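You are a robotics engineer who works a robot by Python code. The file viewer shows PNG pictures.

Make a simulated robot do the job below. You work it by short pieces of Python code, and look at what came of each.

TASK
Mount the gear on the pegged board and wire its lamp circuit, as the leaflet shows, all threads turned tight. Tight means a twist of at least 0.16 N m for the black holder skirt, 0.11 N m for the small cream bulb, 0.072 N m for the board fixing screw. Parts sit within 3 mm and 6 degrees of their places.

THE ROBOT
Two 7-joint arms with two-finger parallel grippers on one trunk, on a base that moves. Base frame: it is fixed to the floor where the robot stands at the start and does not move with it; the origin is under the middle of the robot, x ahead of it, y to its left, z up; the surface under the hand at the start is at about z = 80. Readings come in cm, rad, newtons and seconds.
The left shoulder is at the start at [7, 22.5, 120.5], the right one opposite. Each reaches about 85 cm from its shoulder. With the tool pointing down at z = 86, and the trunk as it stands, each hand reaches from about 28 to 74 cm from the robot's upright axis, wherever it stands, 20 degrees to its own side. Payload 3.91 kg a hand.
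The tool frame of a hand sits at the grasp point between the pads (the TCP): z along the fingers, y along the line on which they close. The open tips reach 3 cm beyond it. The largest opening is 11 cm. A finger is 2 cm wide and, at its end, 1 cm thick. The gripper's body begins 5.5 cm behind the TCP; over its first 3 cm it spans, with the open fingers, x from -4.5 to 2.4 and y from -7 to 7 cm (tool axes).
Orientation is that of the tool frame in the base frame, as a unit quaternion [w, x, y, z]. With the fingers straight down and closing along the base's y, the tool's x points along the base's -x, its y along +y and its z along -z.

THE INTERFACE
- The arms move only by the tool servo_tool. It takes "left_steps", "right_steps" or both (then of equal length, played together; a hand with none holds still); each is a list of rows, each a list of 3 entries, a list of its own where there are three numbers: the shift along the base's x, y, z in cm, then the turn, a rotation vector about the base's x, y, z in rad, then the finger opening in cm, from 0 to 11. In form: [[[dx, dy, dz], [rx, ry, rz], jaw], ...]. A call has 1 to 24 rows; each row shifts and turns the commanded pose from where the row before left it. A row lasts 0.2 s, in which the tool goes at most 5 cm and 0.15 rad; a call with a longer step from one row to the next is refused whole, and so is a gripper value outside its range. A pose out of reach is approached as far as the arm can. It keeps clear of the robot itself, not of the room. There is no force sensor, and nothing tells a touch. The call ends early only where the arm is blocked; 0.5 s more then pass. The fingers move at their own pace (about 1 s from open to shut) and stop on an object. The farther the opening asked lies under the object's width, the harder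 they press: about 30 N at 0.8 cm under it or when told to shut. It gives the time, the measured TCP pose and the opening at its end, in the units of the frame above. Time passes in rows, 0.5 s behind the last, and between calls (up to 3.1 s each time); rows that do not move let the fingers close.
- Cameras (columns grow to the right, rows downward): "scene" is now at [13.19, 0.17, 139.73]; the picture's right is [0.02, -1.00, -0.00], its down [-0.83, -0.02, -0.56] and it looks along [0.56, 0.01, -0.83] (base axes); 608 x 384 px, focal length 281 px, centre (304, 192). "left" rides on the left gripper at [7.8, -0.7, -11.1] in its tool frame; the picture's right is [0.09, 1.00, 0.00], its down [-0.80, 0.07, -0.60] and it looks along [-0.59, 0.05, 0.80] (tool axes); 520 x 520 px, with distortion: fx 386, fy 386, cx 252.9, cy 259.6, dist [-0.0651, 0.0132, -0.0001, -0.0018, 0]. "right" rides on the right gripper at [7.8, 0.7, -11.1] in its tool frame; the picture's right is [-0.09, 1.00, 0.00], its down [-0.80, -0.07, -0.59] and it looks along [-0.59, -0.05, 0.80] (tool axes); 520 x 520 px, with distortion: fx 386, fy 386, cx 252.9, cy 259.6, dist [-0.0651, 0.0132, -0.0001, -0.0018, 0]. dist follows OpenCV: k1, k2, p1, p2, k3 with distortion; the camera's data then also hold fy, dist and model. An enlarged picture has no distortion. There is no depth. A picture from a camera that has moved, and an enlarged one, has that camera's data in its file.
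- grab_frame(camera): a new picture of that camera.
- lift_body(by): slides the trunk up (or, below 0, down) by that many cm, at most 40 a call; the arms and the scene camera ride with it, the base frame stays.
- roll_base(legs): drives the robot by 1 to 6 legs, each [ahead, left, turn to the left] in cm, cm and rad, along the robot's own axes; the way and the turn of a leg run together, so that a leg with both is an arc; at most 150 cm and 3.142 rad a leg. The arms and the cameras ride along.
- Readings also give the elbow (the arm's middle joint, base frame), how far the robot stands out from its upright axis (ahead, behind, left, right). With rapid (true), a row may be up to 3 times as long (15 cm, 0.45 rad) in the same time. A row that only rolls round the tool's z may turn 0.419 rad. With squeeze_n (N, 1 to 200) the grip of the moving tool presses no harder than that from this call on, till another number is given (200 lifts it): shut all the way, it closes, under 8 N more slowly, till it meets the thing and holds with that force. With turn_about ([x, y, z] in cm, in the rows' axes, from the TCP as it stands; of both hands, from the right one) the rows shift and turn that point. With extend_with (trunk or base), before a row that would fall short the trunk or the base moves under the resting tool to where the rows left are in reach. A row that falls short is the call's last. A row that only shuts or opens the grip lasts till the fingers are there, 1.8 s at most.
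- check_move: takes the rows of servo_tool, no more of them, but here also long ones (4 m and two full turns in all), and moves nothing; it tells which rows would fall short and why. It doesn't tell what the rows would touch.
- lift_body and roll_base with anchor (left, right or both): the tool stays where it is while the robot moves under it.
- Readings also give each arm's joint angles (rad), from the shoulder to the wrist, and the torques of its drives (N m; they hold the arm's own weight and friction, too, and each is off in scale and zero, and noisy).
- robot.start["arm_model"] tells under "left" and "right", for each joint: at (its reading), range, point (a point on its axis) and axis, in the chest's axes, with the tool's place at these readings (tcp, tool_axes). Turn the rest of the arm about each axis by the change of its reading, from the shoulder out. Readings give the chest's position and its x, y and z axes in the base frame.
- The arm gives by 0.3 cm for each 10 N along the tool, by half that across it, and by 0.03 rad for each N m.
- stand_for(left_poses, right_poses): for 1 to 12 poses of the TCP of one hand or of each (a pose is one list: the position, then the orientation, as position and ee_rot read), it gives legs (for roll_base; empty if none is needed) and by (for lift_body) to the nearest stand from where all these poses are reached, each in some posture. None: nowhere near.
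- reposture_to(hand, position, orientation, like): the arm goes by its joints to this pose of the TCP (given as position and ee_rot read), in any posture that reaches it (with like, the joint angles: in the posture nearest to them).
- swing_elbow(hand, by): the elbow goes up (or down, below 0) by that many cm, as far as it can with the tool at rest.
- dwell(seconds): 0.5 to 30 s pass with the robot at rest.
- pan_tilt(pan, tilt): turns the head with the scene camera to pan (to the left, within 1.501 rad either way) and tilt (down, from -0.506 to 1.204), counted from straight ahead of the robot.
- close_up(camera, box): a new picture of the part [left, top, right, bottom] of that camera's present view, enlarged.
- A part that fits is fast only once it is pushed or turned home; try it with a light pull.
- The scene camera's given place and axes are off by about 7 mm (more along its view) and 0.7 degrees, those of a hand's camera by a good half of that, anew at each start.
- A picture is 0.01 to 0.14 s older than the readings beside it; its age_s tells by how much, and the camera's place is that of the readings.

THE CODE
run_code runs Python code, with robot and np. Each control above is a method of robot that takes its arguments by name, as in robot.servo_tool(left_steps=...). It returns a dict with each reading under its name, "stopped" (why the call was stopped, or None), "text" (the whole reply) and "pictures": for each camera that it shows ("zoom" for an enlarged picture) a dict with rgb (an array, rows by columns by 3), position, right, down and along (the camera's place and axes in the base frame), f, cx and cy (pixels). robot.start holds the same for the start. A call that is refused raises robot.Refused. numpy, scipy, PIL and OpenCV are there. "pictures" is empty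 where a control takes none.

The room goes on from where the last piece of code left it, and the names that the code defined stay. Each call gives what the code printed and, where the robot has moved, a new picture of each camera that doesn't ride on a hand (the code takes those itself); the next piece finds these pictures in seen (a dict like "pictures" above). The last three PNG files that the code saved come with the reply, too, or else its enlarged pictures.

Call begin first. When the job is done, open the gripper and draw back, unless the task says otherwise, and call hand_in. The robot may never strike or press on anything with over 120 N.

Request:
begin()

```text
The code runs in /workdir/runs/start0.
t: 0.0
left_position: [46.1, 17.68, 111.88]
left_ee_rot: [-0.001, 0.0, 1.0, 0.0]
left_grip_width: 11.0
left_joint angles: [2.393, 0.625, -2.058, 1.817, -1.463, 0.628, 2.634]
left_joint torques: [14.71, -1.49, 7.21, -4.3, -0.03, 0.04, 0.03]
left_elbow: [25.03, 38.51, 138.22]
right_position: [49.72, -20.19, 106.64]
right_ee_rot: [-0.001, 0.0, 1.0, 0.001]
right_grip_width: 10.99
right_joint angles: [2.201, 0.665, -2.03, 1.709, -1.463, 0.469, 2.527]
right_joint torques: [14.91, -1.35, 7.01, -1.94, 0.14, 0.06, -0.04]
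right_elbow: [27.39, -39.46, 134.14]
trunk travel left (down, up): [-70.0, 24.0]
robot x, y, heading: [0.03, -0.3, 0.002]
stands out: [54.9, 26.5, 46.2, 47.4]
chest position: [0.44, -0.01, 120.51]
chest axes: [[1.0, 0.0, -0.0042], [0.0, 1.0, 0.0001], [0.0042, -0.0001, 1.0]]
head pan, tilt: [0.024, 0.97]
at 0 s; pictures: scene
```

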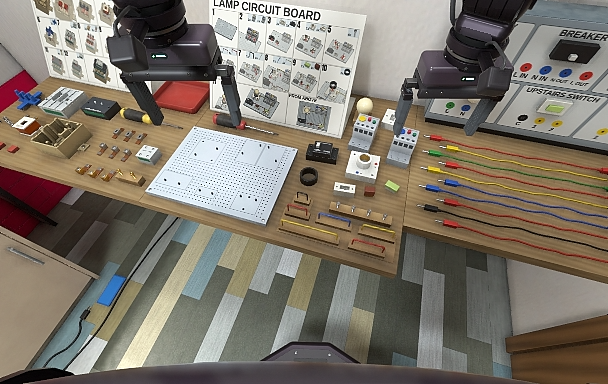

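```python
import json
print(robot.start.keys())
print(robot.start['arm_model'])
from PIL import Image
def save(p,name):
    Image.fromarray(np.asarray(p['rgb']).astype('uint8')).save(name)
r=robot.close_up(camera='scene',box=[205,0,370,140]); save(r['pictures']['zoom'],'a.png'); print(r['text'])
r=robot.close_up(camera='scene',box=[260,90,430,270]); save(r['pictures']['zoom'],'b.png')
r=robot.close_up(camera='scene',box=[0,70,200,200]); save(r['pictures']['zoom'],'c.png')
print({k:v for k,v in r['pictures']['zoom'].items() if k!='rgb'}, r['pictures']['zoom']['rgb'].shape)
```

```text
dict_keys(['stopped', 'text', 't', 'left_position', 'left_ee_rot', 'left_grip_width', 'left_joint angles', 'left_joint torques', 'left_elbow', 'right_position', 'right_ee_rot', 'right_grip_width', 'right_joint angles', 'right_joint torques', 'right_elbow', 'trunk travel left (down, up)', 'robot x, y, heading', 'stands out', 'chest position', 'chest axes', 'head pan, tilt', 'pictures', 'arm_model'])
{'left': {'at': [2.3925, 0.62465, -2.05739, 1.81654, -1.46224, 0.62919, 2.6344], 'range': [[-1.15192, 2.96706], [-0.40143, 2.56563], [-2.56563, 2.56563], [0.03491, 2.51327], [-1.46608, 1.46608], [-2.00713, 2.00713], [-3.00197, 3.00197]], 'point': [[6.49, 15.51, 0.05], [6.49, 22.51, 0.04], [11.44, 27.78, 5.41], [24.38, 38.62, 18.06], [41.16, 15.53, 16.86], [45.06, 17.68, 10.82], [45.1, 17.68, 5.32]], 'axis': [[0.0, -1.0, 0.0001], [-0.7351, 0.0001, 0.6779], [-0.5499, -0.5849, -0.5963], [0.4645, 0.3792, -0.8003], [-0.7023, -0.3928, -0.5937], [-0.486, 0.874, -0.0033], [-0.0074, -0.0003, 1.0]], 'slides': [False, False, False, False, False, False, False], 'tcp': [45.2, 17.68, -8.18], 'tool_axes': [[-1.0, -0.0004, -0.0074], [-0.0004, 1.0, 0.0003], [0.0074, 0.0003, -1.0]]}, 'right': {'at': [2.20069, 0.66497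, -2.02982, 1.70798, -1.46224, 0.46949, 2.52671], 'range': [[-1.15192, 2.96706], [-0.40143, 2.56563], [-2.56563, 2.56563], [0.03491, 2.51327], [-1.46608, 1.46608], [-2.00713, 2.00713], [-3.00197, 3.00197]], 'point': [[6.49, -15.49, 0.05], [6.49, -22.49, 0.05], [12.2, -28.04, 4.25], [26.93, -39.58, 13.98], [45.9, -18.29, 12.25], [48.72, -20.25, 5.58], [48.76, -20.26, 0.08]], 'axis': [[0.0, -1.0, 0.0001], [0.5924, -0.0001, -0.8056], [0.634, -0.6169, 0.4663], [-0.3108, 0.3488, 0.8841], [0.7249, -0.5146, 0.4579], [0.5774, 0.8165, 0.0035], [0.0069, -0.0007, -1.0]], 'slides': [False, False, False, False, False, False, False], 'tcp': [48.85, -20.27, -13.42], 'tool_axes': [[-1.0, 0.0006, -0.0069], [0.0006, 1.0, -0.0007], [0.0069, -0.0007, -1.0]]}}
2.74 times; it has an f, cx and cy of its own
{'position': array([ 13.19,   0.17, 139.73]), 'right': array([ 2.380e-02, -9.997e-01, -2.000e-04]), 'down': array([-0.8273, -0.0196, -0.5614]), 'along': array([ 0.5612,  0.0135, -0.8275]), 'f': 830.0, 'cx': 898.0, 'cy': 360.4, 'age_s': 0.019} (384, 608, 3)
at 0 s; pictures: a.png, b.png, c.png
```

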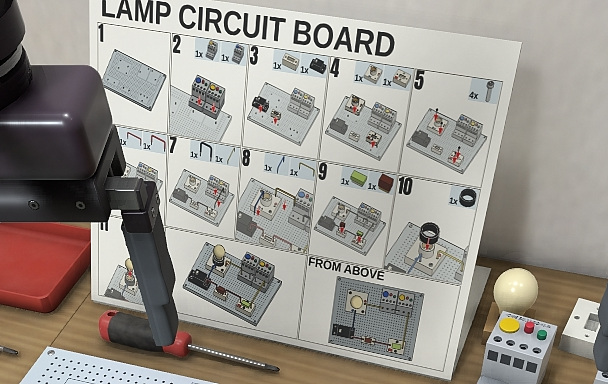

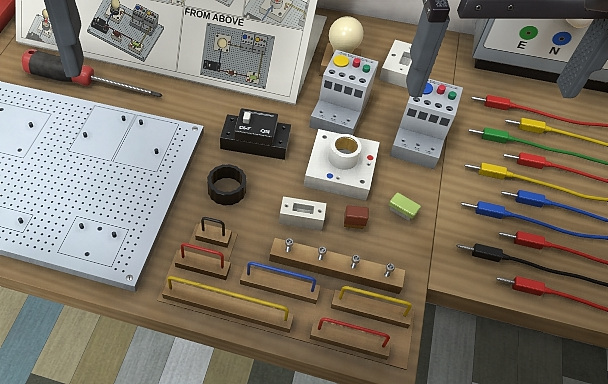

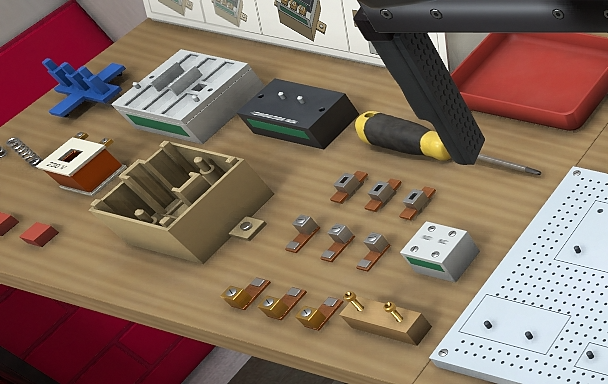

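```python
import cv2, time
from scipy.spatial.transform import Rotation as Rot
def ray(p,u,v):
    if p.get('dist') is not None and np.any(p.get('dist')):
        K=np.array([[p['f'],0,p['cx']],[0,p.get('fy',p['f']),p['cy']],[0,0,1.]])
        x,y=cv2.undistortPoints(np.array([[[u,v]]],float),K,np.array(p['dist'],float))[0,0]
    else:
        x=(u-p['cx'])/p['f']; y=(v-p['cy'])/p['f']
    d=np.array(p['along'])+x*np.array(p['right'])+y*np.array(p['down'])
    return np.array(p['position'],float), d/np.linalg.norm(d)
def onz(p,u,v,z):
    o,d=ray(p,u,v); return o+d*(z-o[2])/d[2]
def proj(p,X):
    X=np.atleast_2d(np.array(X,float))-np.array(p['position'])
    x=X@np.array(p['right']);y=X@np.array(p['down']);z=X@np.array(p['along'])
    x=x/z;y=y/z
    if p.get('dist') is not None and np.any(p.get('dist')):
        k1,k2,p1,p2,k3=p['dist']; r2=x*x+y*y; f=1+k1*r2+k2*r2*r2+k3*r2**3
        x,y=x*f+2*p1*x*y+p2*(r2+2*x*x), y*f+p1*(r2+2*y*y)+2*p2*x*y
    return np.squeeze(np.stack([p['cx']+p['f']*x,p['cy']+p.get('fy',p['f'])*y],1))
def tri(obs):
    A=np.zeros((3,3));b=np.zeros(3)
    for p,u,v in obs:
        o,d=ray(p,u,v); M=np.eye(3)-np.outer(d,d); A+=M;b+=M@o
    X=np.linalg.solve(A,b)
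    return X,[np.round(proj(p,X)-[u,v],1) for p,u,v in obs]
sc=robot.start['pictures']['scene']
for n,(u,v) in dict(b_nl=(146,191),b_nr=(268,224),b_fr=(297,149),b_fl=(193,126),e0=(0,165),e1=(395,274),e2=(608,285)).items():
    print(n,onz(sc,u,v,80).round(1))
r=robot.grab_frame(camera='left'); save(r['pictures']['left'],'a.png'); print(r['text']); print({k:v for k,v in r['pictures']['left'].items() if k!='rgb'})
r=robot.grab_frame(camera='right'); save(r['pictures']['right'],'b.png')
```

```text
b_nl [53.  41.8 80. ]
b_nr [44.3  9.5 80. ]
b_fr [68.5  3.5 80. ]
b_fl [77.3 35.6 80. ]
e0 [60.7 84.9 80. ]
e1 [ 32.9 -18.9  80. ]
e2 [ 31.6 -63.2  80. ]
taken
{'position': array([ 38.18,  17.06, 123.1 ]), 'right': array([-0.0883,  0.9961,  0.0011]), 'down': array([0.8021, 0.0705, 0.5931]), 'along': array([ 0.5907,  0.0532, -0.8052]), 'f': 386.0, 'cx': 252.9, 'cy': 259.6, 'fy': 386.0, 'dist': array([-0.0651,  0.0132, -0.0001, -0.0018,  0.    ]), 'model': 'radial', 'age_s': 0.044}
at 0 s; pictures: a.png, b.png
```

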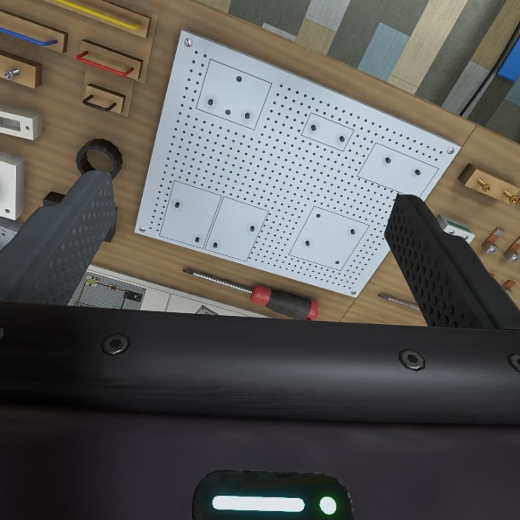

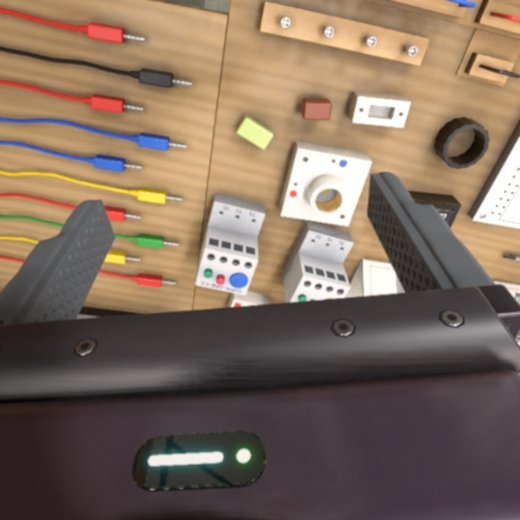

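```python
S={'r':robot.start}
JAW={'left':11.0,'right':11.0}
def upd(r):
    if 'left_position' in r: S['r']=r
    return r
def q2R(q): return Rot.from_quat([q[1],q[2],q[3],q[0]]).as_matrix()
def R2q(R):
    q=Rot.from_matrix(R).as_quat(); return [float(q[3]),float(q[0]),float(q[1]),float(q[2])]
def pose(h):
    r=S['r']; return np.array(r[h+'_position'],float), q2R(r[h+'_ee_rot'])
def Rz(a): return Rot.from_euler('z',a,degrees=True).as_matrix()
def Ry(a): return Rot.from_euler('y',a,degrees=True).as_matrix()
def Rx(a): return Rot.from_euler('x',a,degrees=True).as_matrix()
R0=np.array([[-1,0,0],[0,1,0],[0,0,-1.]])
def RD(yaw,tilt=0): # tilt>0: fingers point forward (away from camera side)
    return Rz(yaw)@Ry(-tilt)@R0
def rows_to(h,p=None,R=None,jaw=None,step=4.0,rstep=0.13,frm=None):
    p0,Rc=pose(h) if frm is None else frm
    dp=np.zeros(3) if p is None else np.array(p,float)-p0
    rv=np.zeros(3) if R is None else Rot.from_matrix(R@Rc.T).as_rotvec()
    n=int(max(1,np.ceil(np.linalg.norm(dp)/step),np.ceil(np.linalg.norm(rv)/rstep)))
    j=JAW[h] if jaw is None else jaw
    return [[(dp/n).tolist(),(rv/n).tolist(),float(j)] for _ in range(n)]
def play(h,rows,**kw):
    for i in range(0,len(rows),24):
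        r=upd(robot.servo_tool(**{h+'_steps':rows[i:i+24]},**kw))
        JAW[h]=rows[min(i+23,len(rows)-1)][2]
        if r['stopped']:
            print('STOPPED:',r['stopped']); break
    return r
def move(h,p=None,R=None,jaw=None,step=4.0,rstep=0.13,**kw):
    return play(h,rows_to(h,p,R,jaw,step,rstep),**kw)
def st(h):
    r=S['r'];p,R=pose(h)
    print(h,'t',r['t'],'p',p.round(2),'z',R[:,2].round(3),'yaw',round(np.degrees(np.arctan2(-R[0,1],R[1,1])),1),'w',r[h+'_grip_width'],'q',np.round(r[h+'_joint angles'],2),'tq',r[h+'_joint torques'])
def grab(c,name=None,flip=False):
    p=robot.grab_frame(camera=c)['pictures'][c]
    if name:
        im=Image.fromarray(np.asarray(p['rgb']).astype('uint8'))
        if flip: im=im.rotate(180)
        im.save(name)
    return p
def zoom(c,box,name=None,flip=False,scale=1):
    p=robot.close_up(camera=c,box=[int(round(b)) for b in box])['pictures']['zoom']
    if name:
        im=Image.fromarray(np.asarray(p['rgb']).astype('uint8'))
        if flip: im=im.rotate(180)
        if scale!=1: im=im.resize((int(im.width*scale),int(im.height*scale)),Image.LANCZOS)
        im.save(name)
    return p
for n,(u,v) in dict(l=(211,110),r=(341,137)).items(): print(n,onz(sc,u,v,80).round(1))
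rows=rows_to('left',[58,17,108],RD(-15,45))
print(robot.check_move(left_steps=rows)['text'])
```

```text
l [84.7 31.7 80. ]
r [73.6 -9.3 80. ]
every row is in reach
at 0 s; pictures: scene
```

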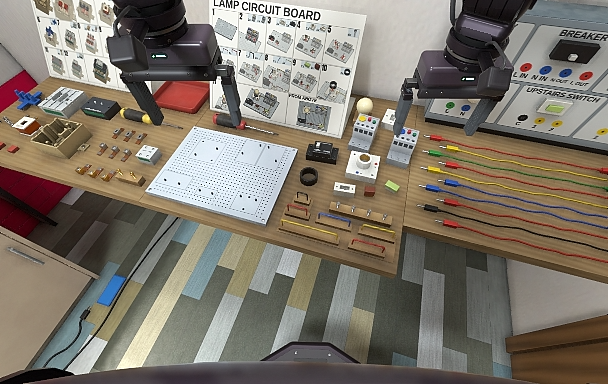

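```python
r=move('left',[58,17,108],RD(-15,45)); st('left')
p=grab('left','a.png',True)
```

```text
left t 2.6 p [ 57.94  17.   108.1 ] z [ 0.685 -0.178 -0.707] yaw -14.7 w 11.0 q [ 2.25  0.9  -2.14  2.03 -0.84 -0.23  2.4 ] tq [14.48, -2.34, 9.32, -1.84, 0.81, -0.43, 0.09]
at 3 s; pictures: scene, a.png
```

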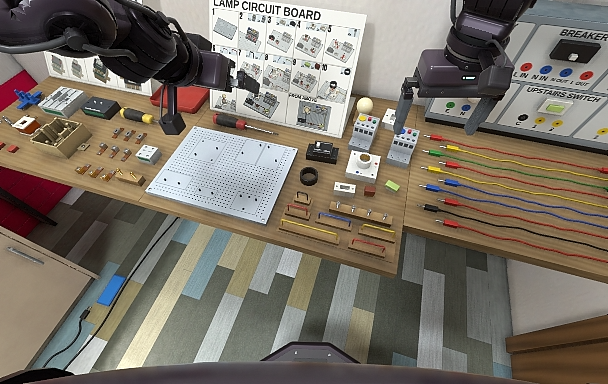

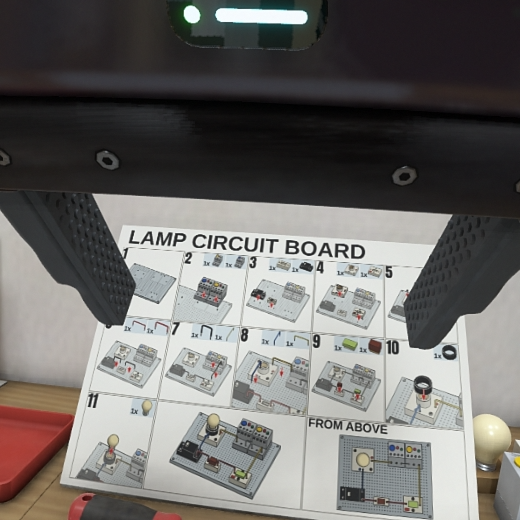

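```python
def zf(c,box,name,scale=1.6):
    l,t,r_,b=box
    return zoom(c,[520-r_,520-b,520-l,520-t],name,True,scale)
zf('left',[320,415,450,520],'a.png')
zf('left',[160,395,295,520],'b.png')
zf('left',[165,245,250,330],'c.png')
```

```text
at 3 s; pictures: a.png, b.png, c.png
```

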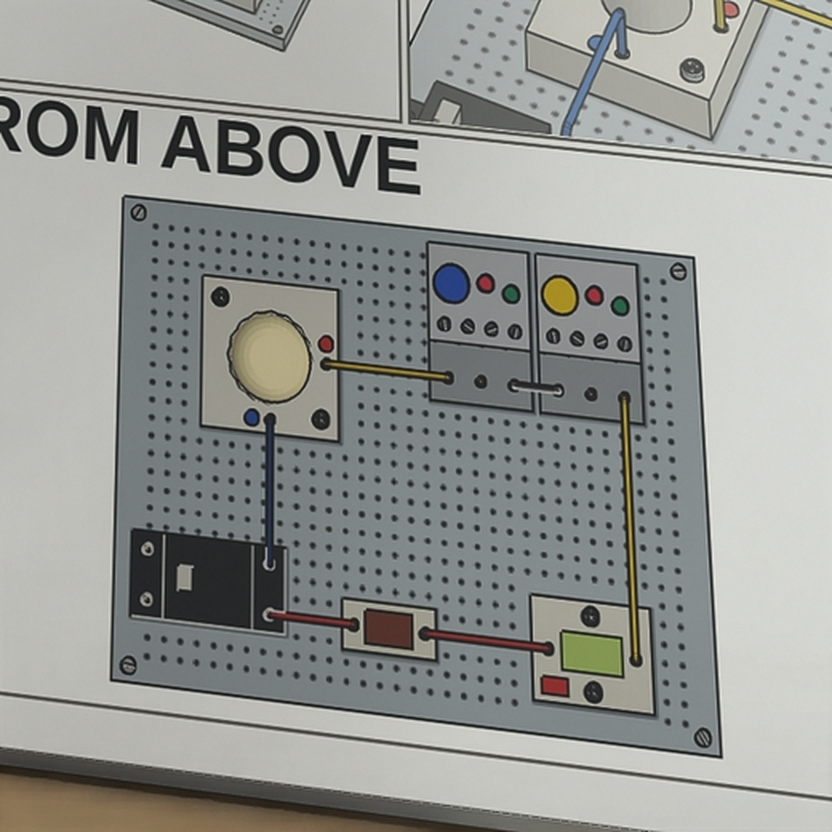

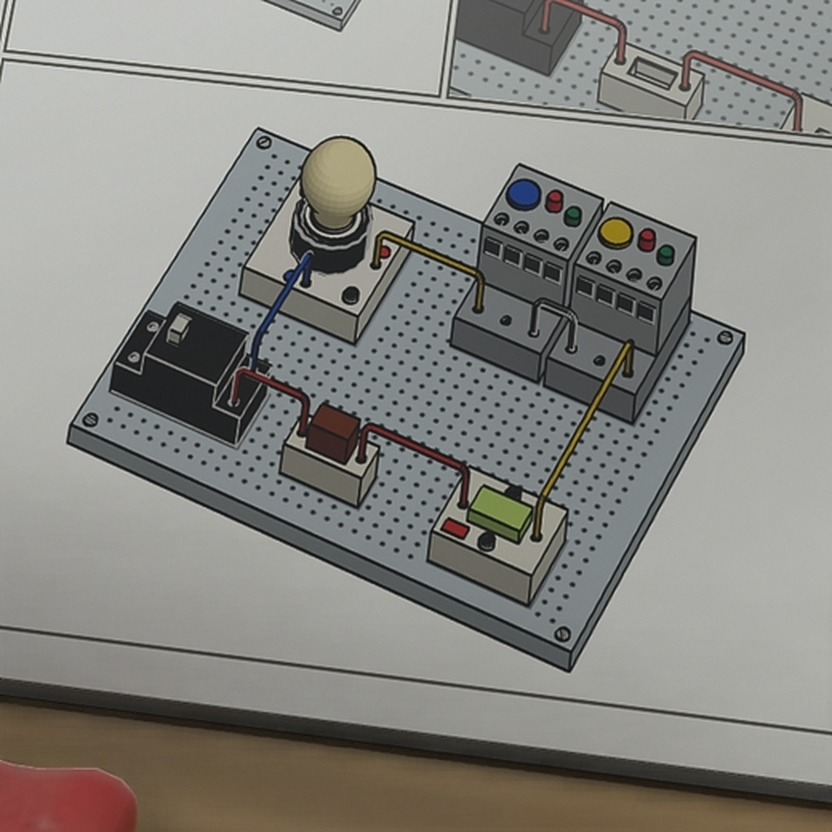

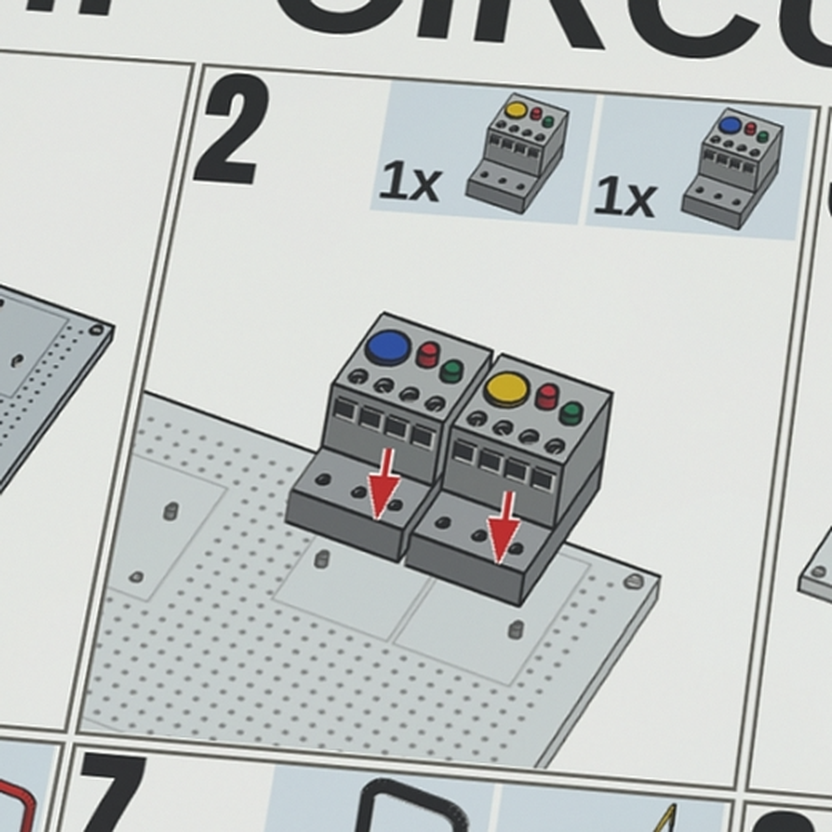

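```python
zf('left',[238,250,323,335],'a.png')
zf('left',[305,255,390,340],'b.png')
zf('left',[155,318,240,403],'c.png')
```

```text
at 3 s; pictures: a.png, b.png, c.png
```

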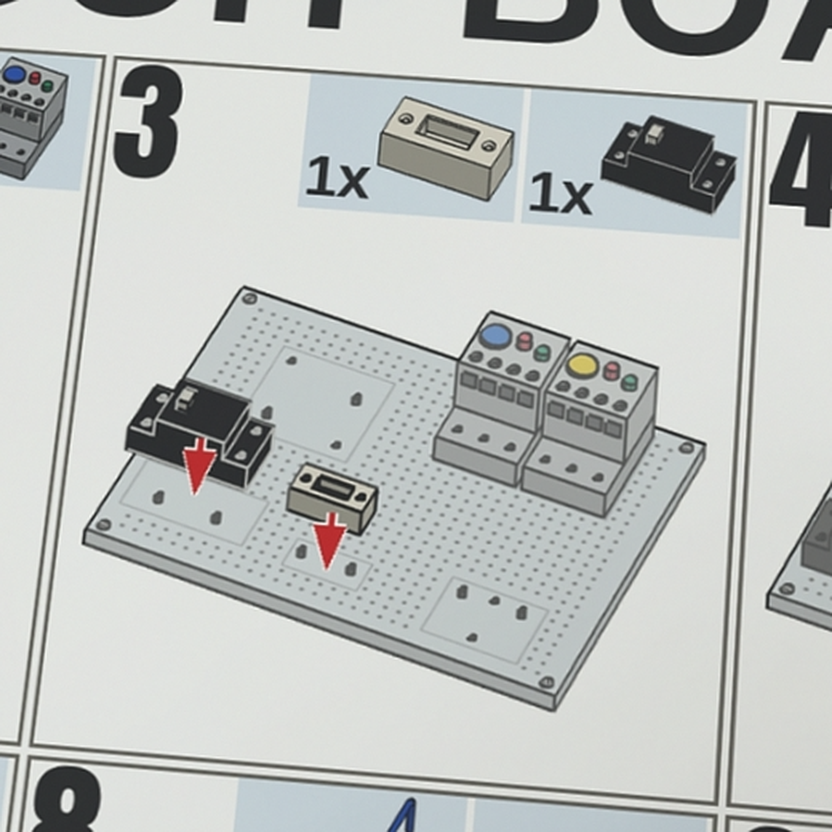

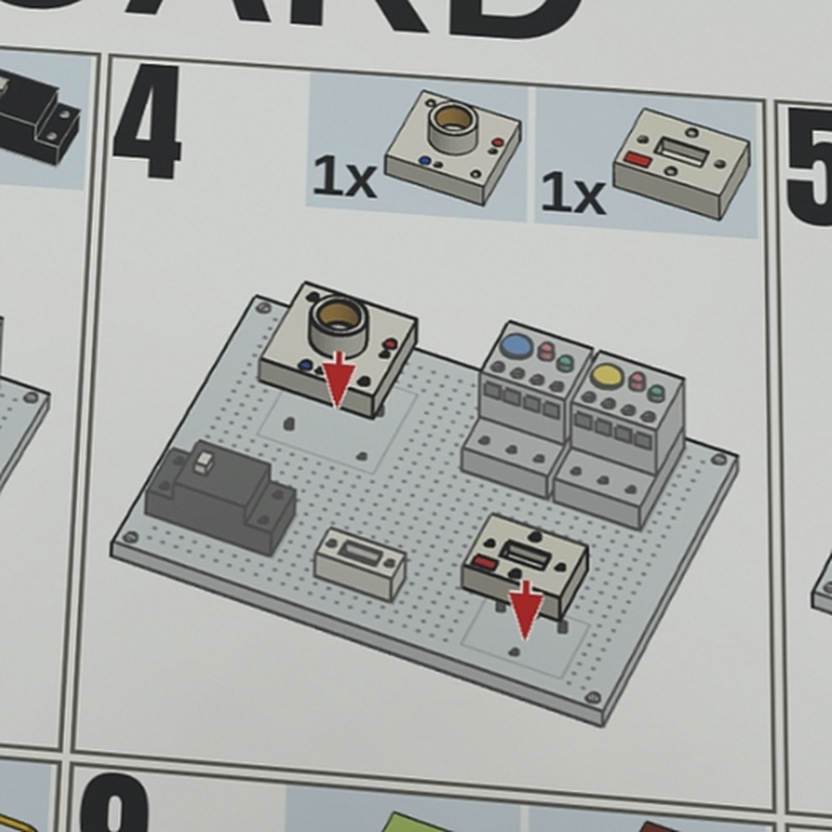

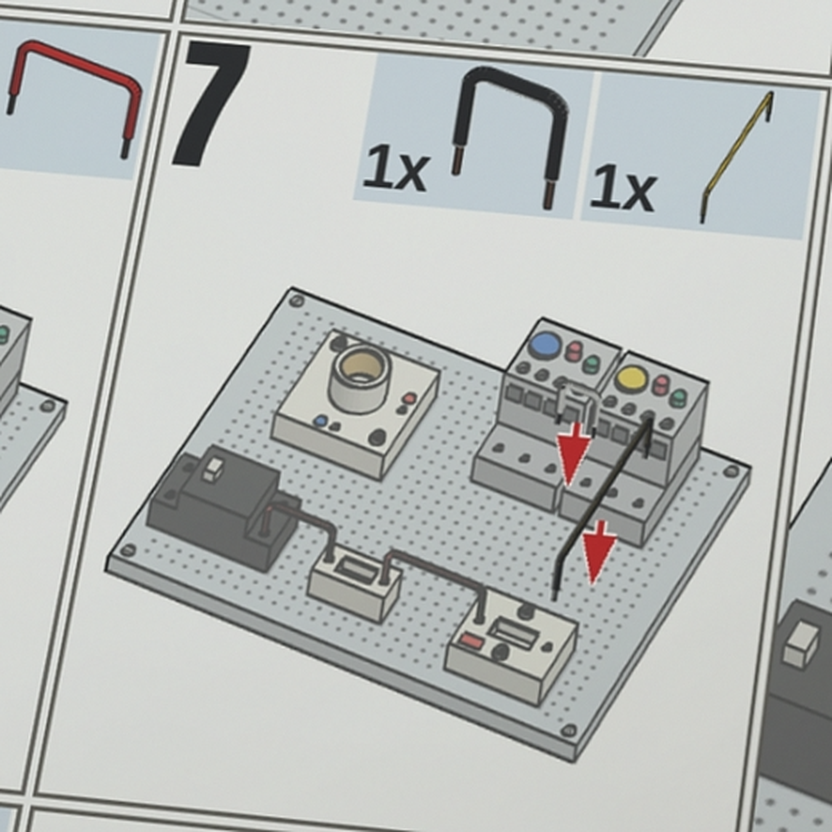

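```python
zf('left',[228,325,318,415],'a.png')
zf('left',[303,330,393,420],'b.png')
zf('left',[378,335,470,427],'c.png')
```

```text
at 3 s; pictures: a.png, b.png, c.png
```

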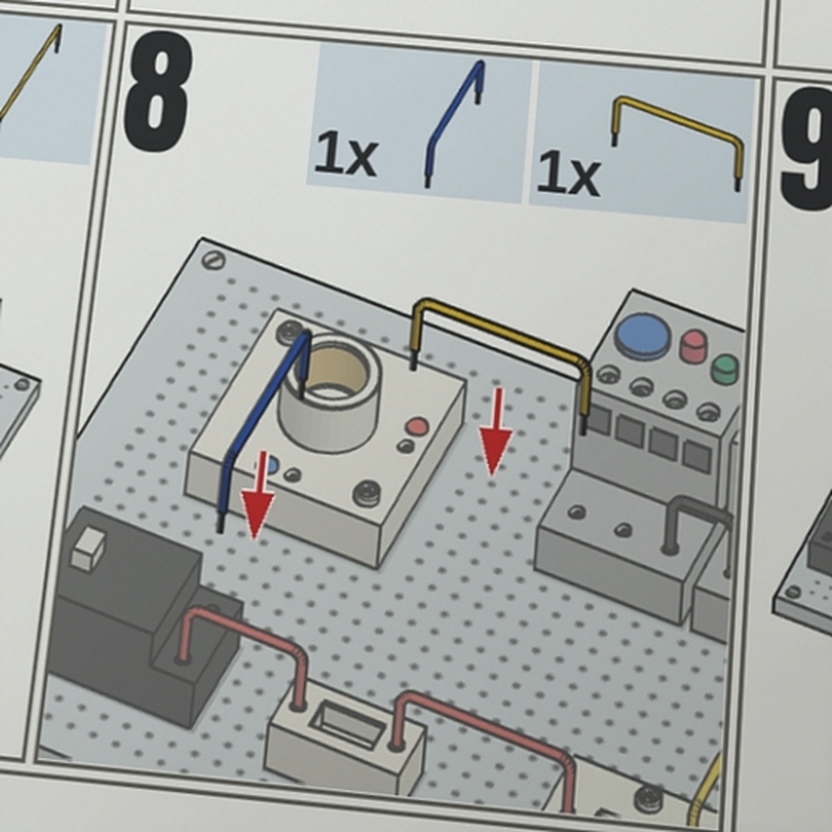

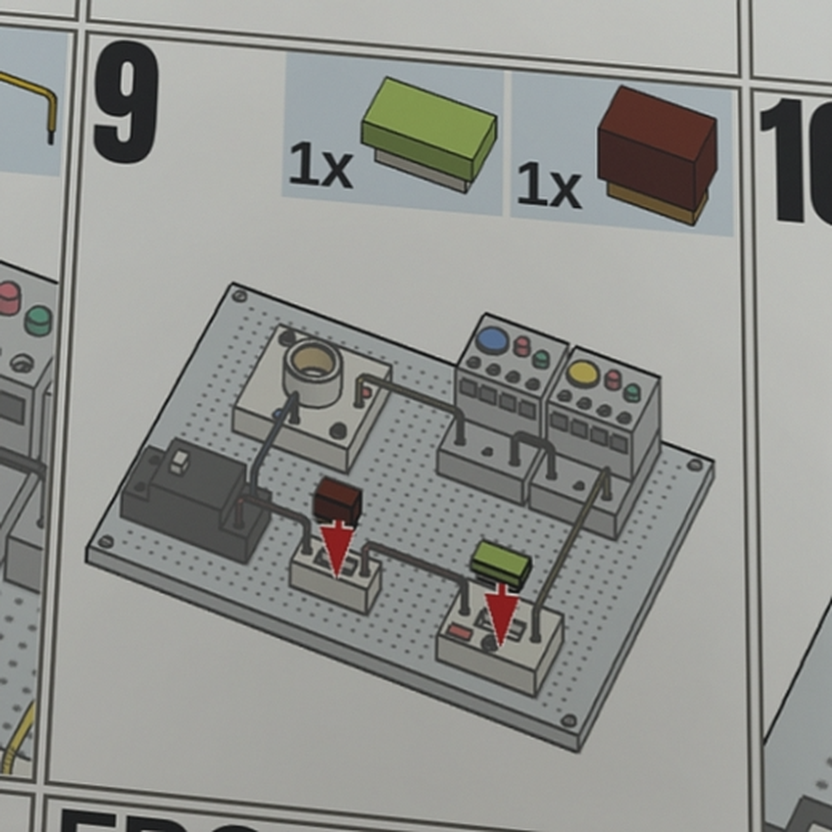

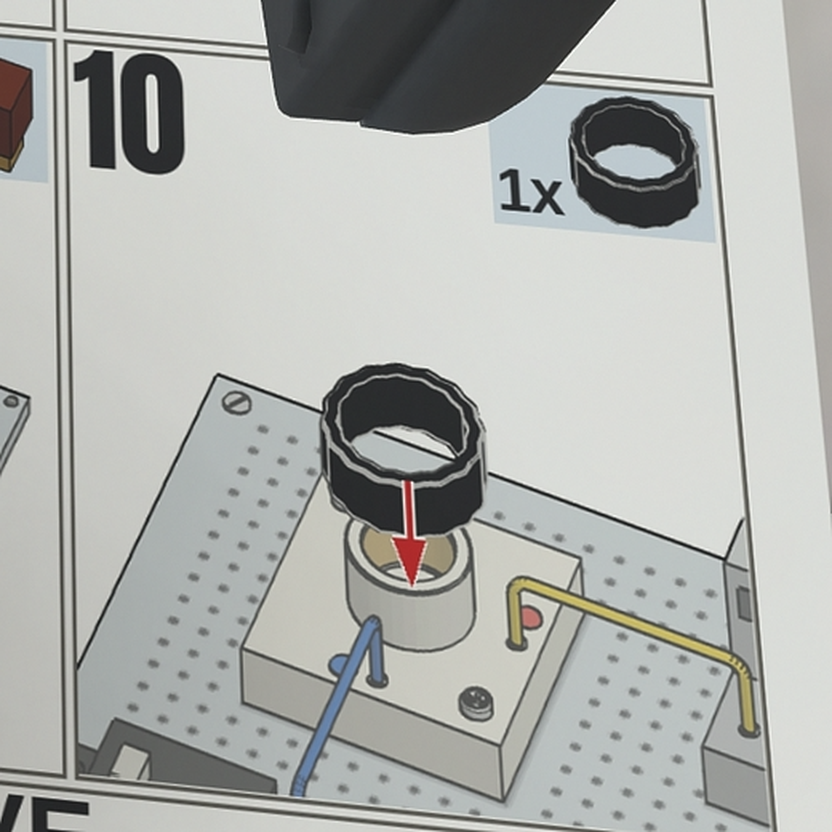

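```python
zf('left',[62,390,162,490],'a.png')
r=move('left',[58,17,112],RD(-15,55)); st('left')
p=grab('left','b.png',True)
```

```text
left t 3.5 p [ 57.95  16.92 111.96] z [ 0.79  -0.217 -0.573] yaw -15.3 w 11.0 q [ 2.29  0.99 -2.13  2.11 -0.75 -0.34  2.34] tq [12.82, -2.74, 8.64, -2.84, 1.21, -0.61, 0.0]
at 4 s; pictures: scene, a.png, b.png
```

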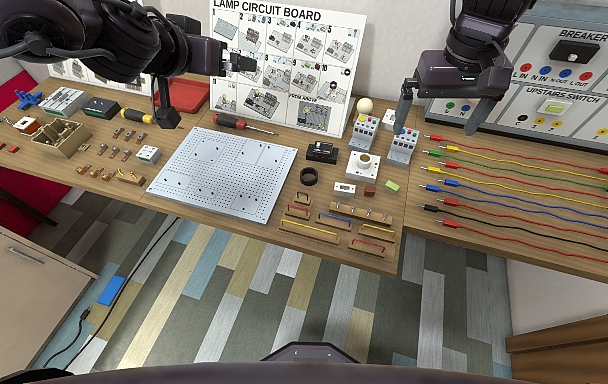

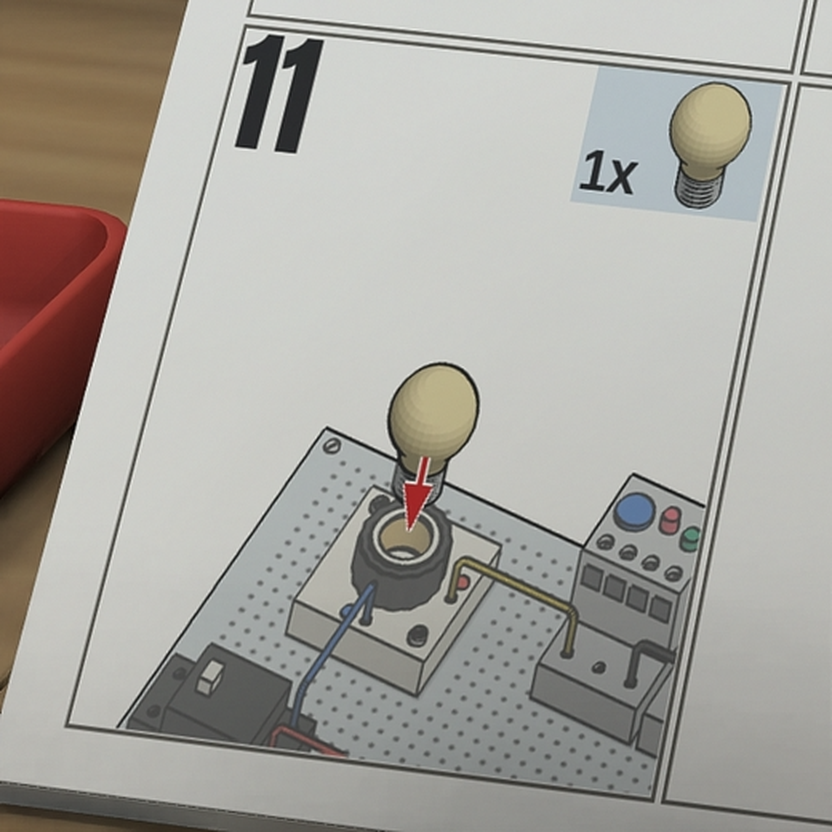

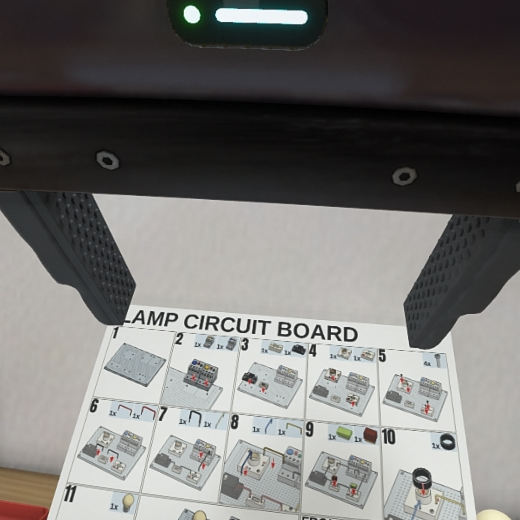

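```python
zf('left',[372,342,460,430],'a.png')
zf('left',[70,395,162,487],'b.png')
zf('left',[92,320,177,405],'c.png')
```

```text
at 4 s; pictures: a.png, b.png, c.png
```

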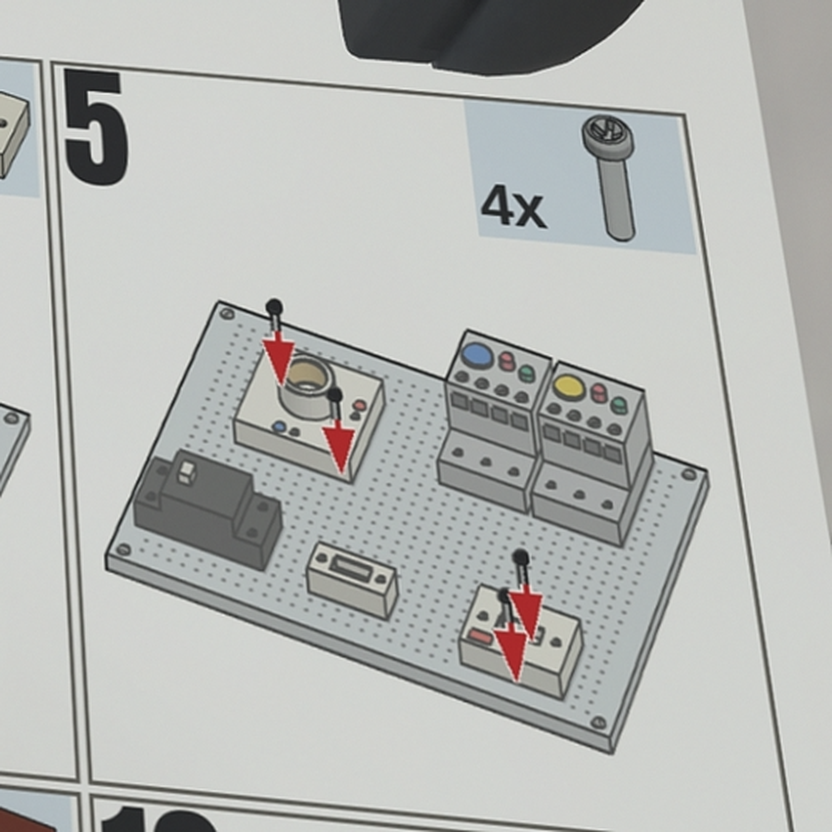

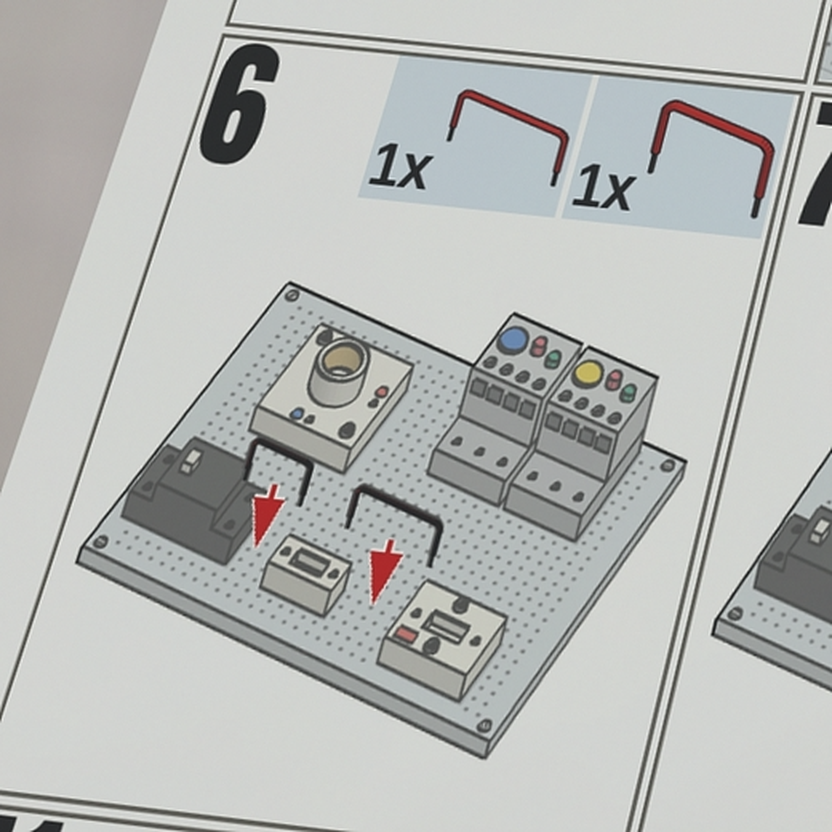

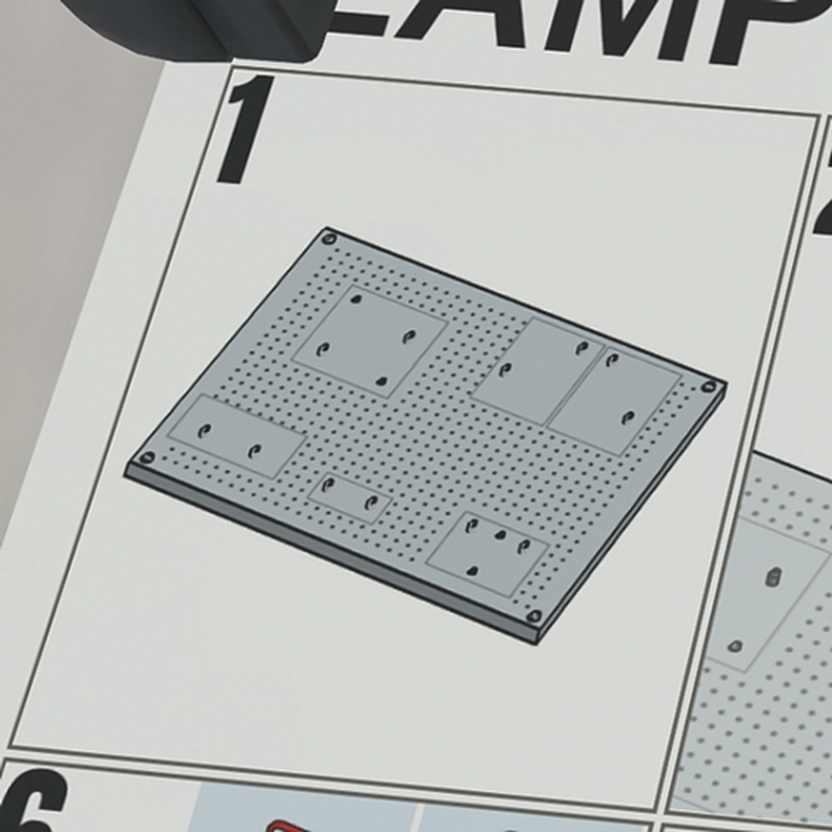

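```python
r=move('left',[46,20,112],RD(-15,0)); st('left')
T=Rz(-15)  # table axes in base
def tb(u,v,z): return T@np.array([u,v,z],float)
def bt(p): return (T.T@np.array(p,float))
P=[tb(40,0,86),tb(72,5,90),tb(43,50,86),tb(62,48,86),tb(62,25,90),tb(68,40,84)]
print(robot.stand_for(right_poses=[list(p)+R2q(RD(75)) for p in P])['text'])
print(robot.stand_for(right_poses=[list(p)+R2q(RD(-15)) for p in P])['text'])
```

```text
left t 5.7 p [ 46.15  20.02 112.07] z [ 0.003  0.004 -1.   ] yaw -15.1 w 11.0 q [ 2.52  0.62 -2.24  1.84 -1.36  0.69  2.34] tq [13.3, -2.36, 6.47, -4.33, -0.21, -0.04, 0.01]
legs: [[22.5, 30.0, 0.0]]
by: 0.0
legs: [[30.0, 22.5, 0.0]]
by: 10.0
at 6 s; pictures: scene
```

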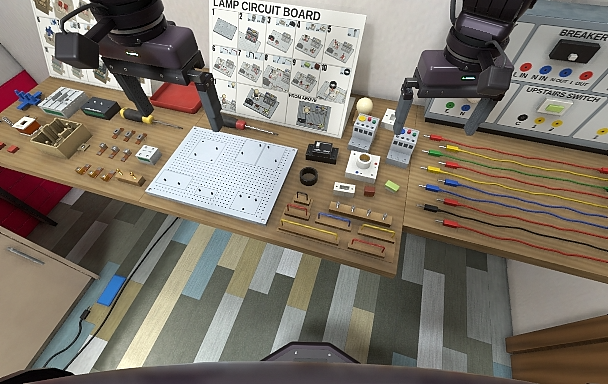

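```python
r=upd(robot.pan_tilt(pan=0.9,tilt=1.1)); s1=grab('scene','a.png')
for n,(u,v) in dict(c0=(98,277),c1=(25,372),c2=(0,225)).items(): print(n,bt(onz(sc,u,v,0)).round(1))
```

```text
c0 [ 25.6 114.4   0. ]
c1 [-16.7 116.8   0. ]
c2 [ 34.7 186.4   0. ]
at 7 s; pictures: scene, a.png
```

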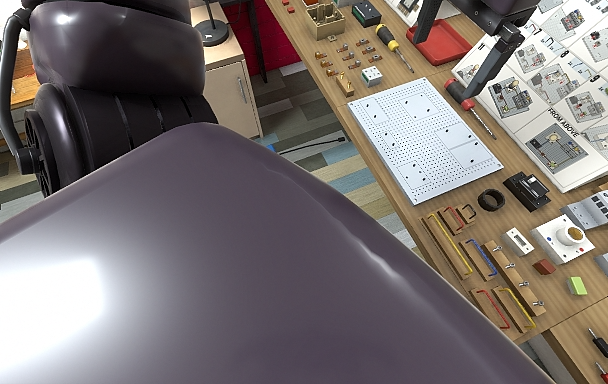

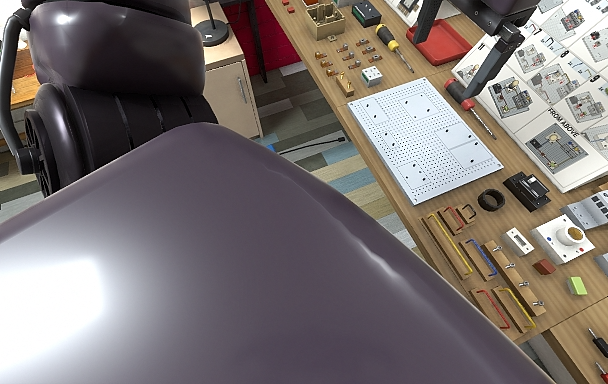

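```python
r=upd(robot.pan_tilt(pan=0.0,tilt=0.97))
r=upd(robot.roll_base(legs=[[0,0,-0.264],[8,36,0]])); print(r['text'])
```

```text
t: 12.3
left_position: [67.01, 39.42, 112.15]
left_ee_rot: [0.0, 0.261, 0.965, 0.002]
left_grip_width: 11.0
left_joint angles: [2.525, 0.623, -2.236, 1.845, -1.36, 0.691, 2.344]
left_joint torques: [13.48, -1.29, 6.54, -4.73, -0.06, -0.19, -0.08]
left_elbow: [49.18, 63.96, 140.66]
right_position: [59.88, -0.42, 106.57]
right_ee_rot: [-0.001, 0.133, 0.991, 0.001]
right_grip_width: 10.99
right_joint angles: [2.201, 0.665, -2.03, 1.707, -1.464, 0.471, 2.525]
right_joint torques: [14.56, -2.16, 7.18, -2.18, 0.24, 0.17, -0.06]
right_elbow: [33.3, -12.81, 134.22]
trunk travel left (down, up): [-70.0, 24.0]
robot x, y, heading: [17.13, 32.59, -0.266]
stands out: [54.9, 26.5, 46.3, 47.6]
chest position: [17.6, 32.18, 120.36]
chest axes: [[0.9649, -0.2625, -0.0037], [0.2625, 0.9649, 0.0019], [0.0031, -0.0028, 1.0]]
head pan, tilt: [0.002, 0.97]
at 12 s; pictures: scene
```

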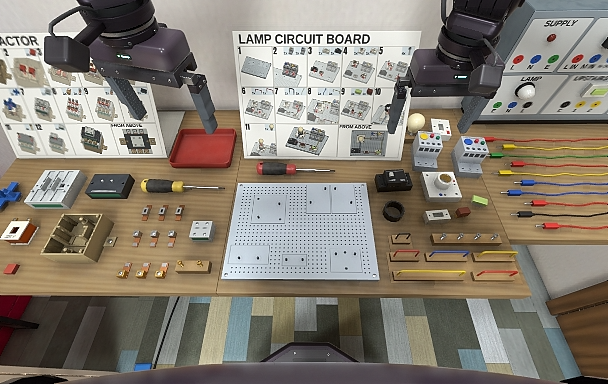

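```python
src='''
T=Rz(-15)
def pose(h):
    r=S['r']; return T.T@np.array(r[h+'_position'],float), T.T@q2R(r[h+'_ee_rot'])
def tobase(rows): return [[(T@np.array(a)).tolist(),(T@np.array(b)).tolist(),float(j)] for a,b,j in rows]
def play(h,rows,**kw):
    for i in range(0,len(rows),24):
        r=upd(robot.servo_tool(**{h+'_steps':tobase(rows[i:i+24])},**kw))
        JAW[h]=rows[min(i+23,len(rows)-1)][2]
        if r['stopped']:
            print('STOPPED:',r['stopped']); break
    return r
def chk(h,rows): return robot.check_move(**{h+'_steps':tobase(rows)})['text']
def cvt(p,c):
    p=dict(p)
    for k in ('position','right','down','along'): p[k]=T.T@np.array(p[k],float)
    p['cam']=c
    if c in('left','right'): p['tool']=pose(c)
    p['rgb']=np.asarray(p['rgb']).astype('uint8')
    return p
def show(p,name,flip=False,scale=1):
    im=Image.fromarray(p['rgb'] if isinstance(p,dict) else p)
    if flip: im=im.rotate(180)
    if scale!=1: im=im.resize((int(im.width*scale),int(im.height*scale)),Image.LANCZOS)
    im.save(name)
def grab(c,name=None,flip=False,scale=1):
    p=cvt(robot.grab_frame(camera=c)['pictures'][c],c)
    if name: show(p,name,flip,scale)
    return p
def zoom(c,box,name=None,flip=False,scale=1):
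    p=cvt(robot.close_up(camera=c,box=[int(round(b)) for b in box])['pictures']['zoom'],c)
    if name: show(p,name,flip,scale)
    return p
'''
exec(src)
st('left');st('right')
move('left',[45,72,112],RD(0)); st('left')
move('right',[48,37,98],RD(0)); st('right')
p=grab('right','a.png',scale=1.6)
```

```text
left t 12.3 p [ 54.52  55.42 112.15] z [ 0.     0.004 -1.   ] yaw -15.3 w 11.0 q [ 2.52  0.62 -2.24  1.84 -1.36  0.69  2.34] tq [13.48, -1.29, 6.54, -4.73, -0.06, -0.19, -0.08]
right t 12.3 p [ 57.95  15.09 106.57] z [-0.002  0.002 -1.   ] yaw -0.3 w 10.99 q [ 2.2   0.66 -2.03  1.71 -1.46  0.47  2.52] tq [14.56, -2.16, 7.18, -2.18, 0.24, 0.17, -0.06]
left t 13.5 p [ 47.92  67.03 111.95] z [ 0.004 -0.002 -1.   ] yaw -4.8 w 11.0 q [ 2.88  0.94 -2.56  2.06 -1.47  0.64  2.28] tq [9.33, -7.59, 6.81, -3.95, -0.04, -0.02, 0.06]
right t 15.8 p [ 50.61  31.01 100.43] z [-0.001  0.004 -1.   ] yaw 0.4 w 10.99 q [ 1.9   0.4  -1.73  1.87 -1.45  0.28  3.02] tq [15.34, 1.34, 7.43, -0.84, 0.15, 0.07, -0.06]
at 16 s; pictures: scene, a.png
```

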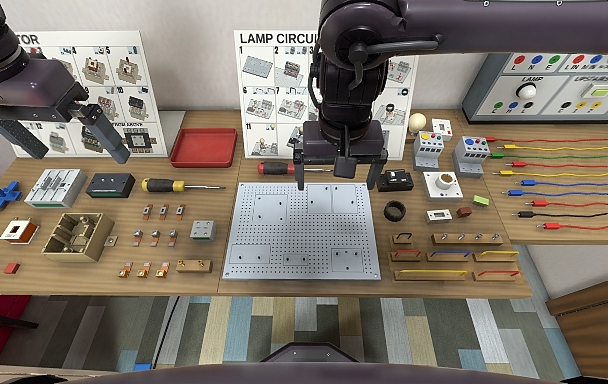

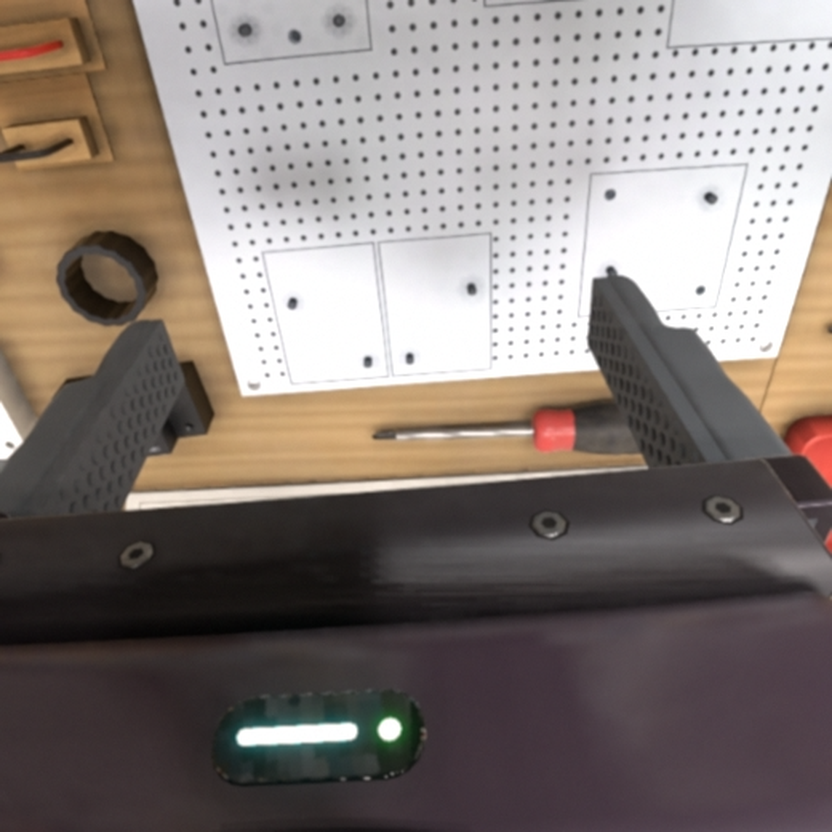

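```python
print(S['r']['text'][:300])
from scipy.optimize import least_squares
AM=robot.start['arm_model']
def chest():
    r=S['r']; return T.T@np.array(r['chest position']), T.T@np.array(r['chest axes']).T
def fk(h,q,ch=None,pts=False):
    m=AM[h]; R=np.eye(3); t=np.zeros(3); P=[]
    for i in range(7):
        a=np.array(m['axis'][i]);a/=np.linalg.norm(a); p=np.array(m['point'][i])
        P.append(R@p+t)
        Ri=Rot.from_rotvec(a*(q[i]-m['at'][i])).as_matrix()
        t=R@(p-Ri@p)+t; R=R@Ri
    c,C=chest() if ch is None else ch
    pos=C@(R@np.array(m['tcp'])+t)+c; Rt=C@R@np.array(m['tool_axes']).T
    if pts: return pos,Rt,[C@x+c for x in P]
    return pos,Rt
for h in('left','right'):
    p,R=fk(h,S['r'][h+'_joint angles']); p2,R2=pose(h); print(p-p2,Rot.from_matrix(R@R2.T).as_rotvec())
print(chest())
def iks(h,p,R,n=20,ch=None,seed=0,q0=None):
    rg=np.array(AM[h]['range']); mid=rg.mean(1); half=(rg[:,1]-rg[:,0])/2
    rs=np.random.RandomState(seed); out=[]
    for k in range(n):
        x0=mid+half*rs.uniform(-.8,.8,7) if q0 is None else np.clip(q0,rg[:,0]+1e-3,rg[:,1]-1e-3)
        def f(q):
            a,B=fk(h,q,ch); return np.r_[a-p,30*Rot.from_matrix(B@R.T).as_rotvec(),0.15*((q-mid)/half)**3]
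        s=least_squares(f,x0,bounds=(rg[:,0],rg[:,1]),max_nfev=60)
        if np.linalg.norm(s.fun[:6])<0.1 and not any(np.abs(s.x-o).max()<0.15 for o in out): out.append(s.x)
    return out
for tgt in ([50,35,86],[65,5,88]):
  for yaw in (0,90,180):
    for q in iks('right',np.array(tgt),RD(yaw),n=8):
        print(tgt,yaw,q.round(2),'elbow',fk('right',q,pts=True)[2][3].round(0))
```

```text
t: 15.8
left_position: [63.68, 52.36, 111.98]
left_ee_rot: [0.002, 0.172, 0.985, -0.001]
left_grip_width: 11.0
left_joint angles: [2.88, 0.937, -2.553, 2.054, -1.471, 0.646, 2.283]
left_joint torques: [9.68, -6.52, 6.48, -3.84, -0.03, -0.05, 0.0]
left_elbow: [42.28, 73.43, 138.36]
right_position: [5
[-0.58527016  0.10936984  0.0959701 ] [ 0.00139476 -0.00534675  0.00124162]
[-0.42840475  0.02336435  0.06041621] [-0.00020994 -0.00337714 -0.00220725]
(array([  8.60092303,  35.94073348, 120.31      ]), array([[ 1.00000666e+00,  3.60196571e-03,  3.54804365e-03],
       [-3.60196571e-03,  1.00000666e+00,  1.05422305e-03],
       [-3.50000000e-03, -1.00000000e-03,  1.00000000e+00]]))
[50, 35, 86] 0 [ 2.    0.01 -2.35  1.78 -0.75  0.29 -3.  ] elbow [ 43.  14. 132.]
[50, 35, 86] 90 [ 1.76  0.17 -2.06  1.72 -1.09  0.12  1.53] elbow [ 44.  10. 125.]
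[50, 35, 86] 180 [ 1.77  0.17 -2.06  1.73 -1.09  0.12 -0.04] elbow [ 44.  10. 125.]
[65, 5, 88] 0 [ 0.51  0.12  0.06  1.43  0.2  -1.96 -0.3 ] elbow [31. 10. 95.]
[65, 5, 88] 90 [ 1.75  0.68 -2.11  1.25 -1.2   0.26  0.58] elbow [ 39.  -4. 124.]
[65, 5, 88] 90 [ 1.88 -0.26  2.36  1.33  0.94  0.45  2.05] elbow [ 43.  20. 128.]
[65, 5, 88] 90 [ 0.51  0.09  0.13  1.44  0.04 -1.96 -1.76] elbow [31. 10. 95.]
[65, 5, 88] 180 [ 0.55  0.23 -0.16  1.38  0.71 -2.01  2.49] elbow [32.  7. 97.]
[65, 5, 88] 180 [ 1.75  0.68 -2.11  1.25 -1.2   0.26 -0.99] elbow [ 39.  -4. 124.]
[65, 5, 88] 180 [ 1.84 -0.29  2.27  1.3   1.03  0.4   0.54] elbow [ 44.  21. 127.]
[65, 5, 88] 180 [ 0.59 -0.05  0.44  1.37 -0.71 -2.01 -2.82] elbow [33. 14. 97.]
at 16 s; pictures: none, as the robot has not moved
```

```python
def yawof(R): return np.degrees(np.arctan2(-R[0,1],R[1,1]))
def move(h,p=None,R=None,jaw=None,step=4.0,rstep=0.13,check=True,**kw):
    rows=rows_to(h,p,R,jaw,step,rstep)
    if check and len(rows)>1:
        tx=chk(h,rows[:24])
        if 'every row is in reach' not in tx: print('CHECK:',tx); raise RuntimeError('unreachable')
    r=play(h,rows,**kw)
    p1,R1=pose(h)
    if p is not None and np.linalg.norm(p1-p)>0.5: print('SHORT by',(np.array(p)-p1).round(2))
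    if R is not None and Rot.from_matrix(R@R1.T).magnitude()>0.03: print('SHORT rot',Rot.from_matrix(R@R1.T).as_rotvec().round(3))
    return r
r=upd(robot.lift_body(by=8)); st('right')
move('right',[52,35,102],RD(90)); st('right')
p=grab('right','a.png',scale=1.6)
```

```text
right t 17.4 p [ 50.7   31.05 108.21] z [-0.001  0.004 -1.   ] yaw 0.4 w 10.99 q [ 1.89  0.4  -1.72  1.86 -1.46  0.27  3.02] tq [15.28, 1.77, 7.76, -0.39, 0.05, 0.2, -0.04]
right t 20.3 p [ 51.86  35.06 102.03] z [ 0.002 -0.001 -1.   ] yaw 90.0 w 10.99 q [ 2.03  0.16 -2.09  1.78 -1.05  0.35  1.58] tq [14.87, 3.45, 6.22, -1.33, 0.15, 0.02, 0.01]
at 20 s; pictures: scene, a.png
```

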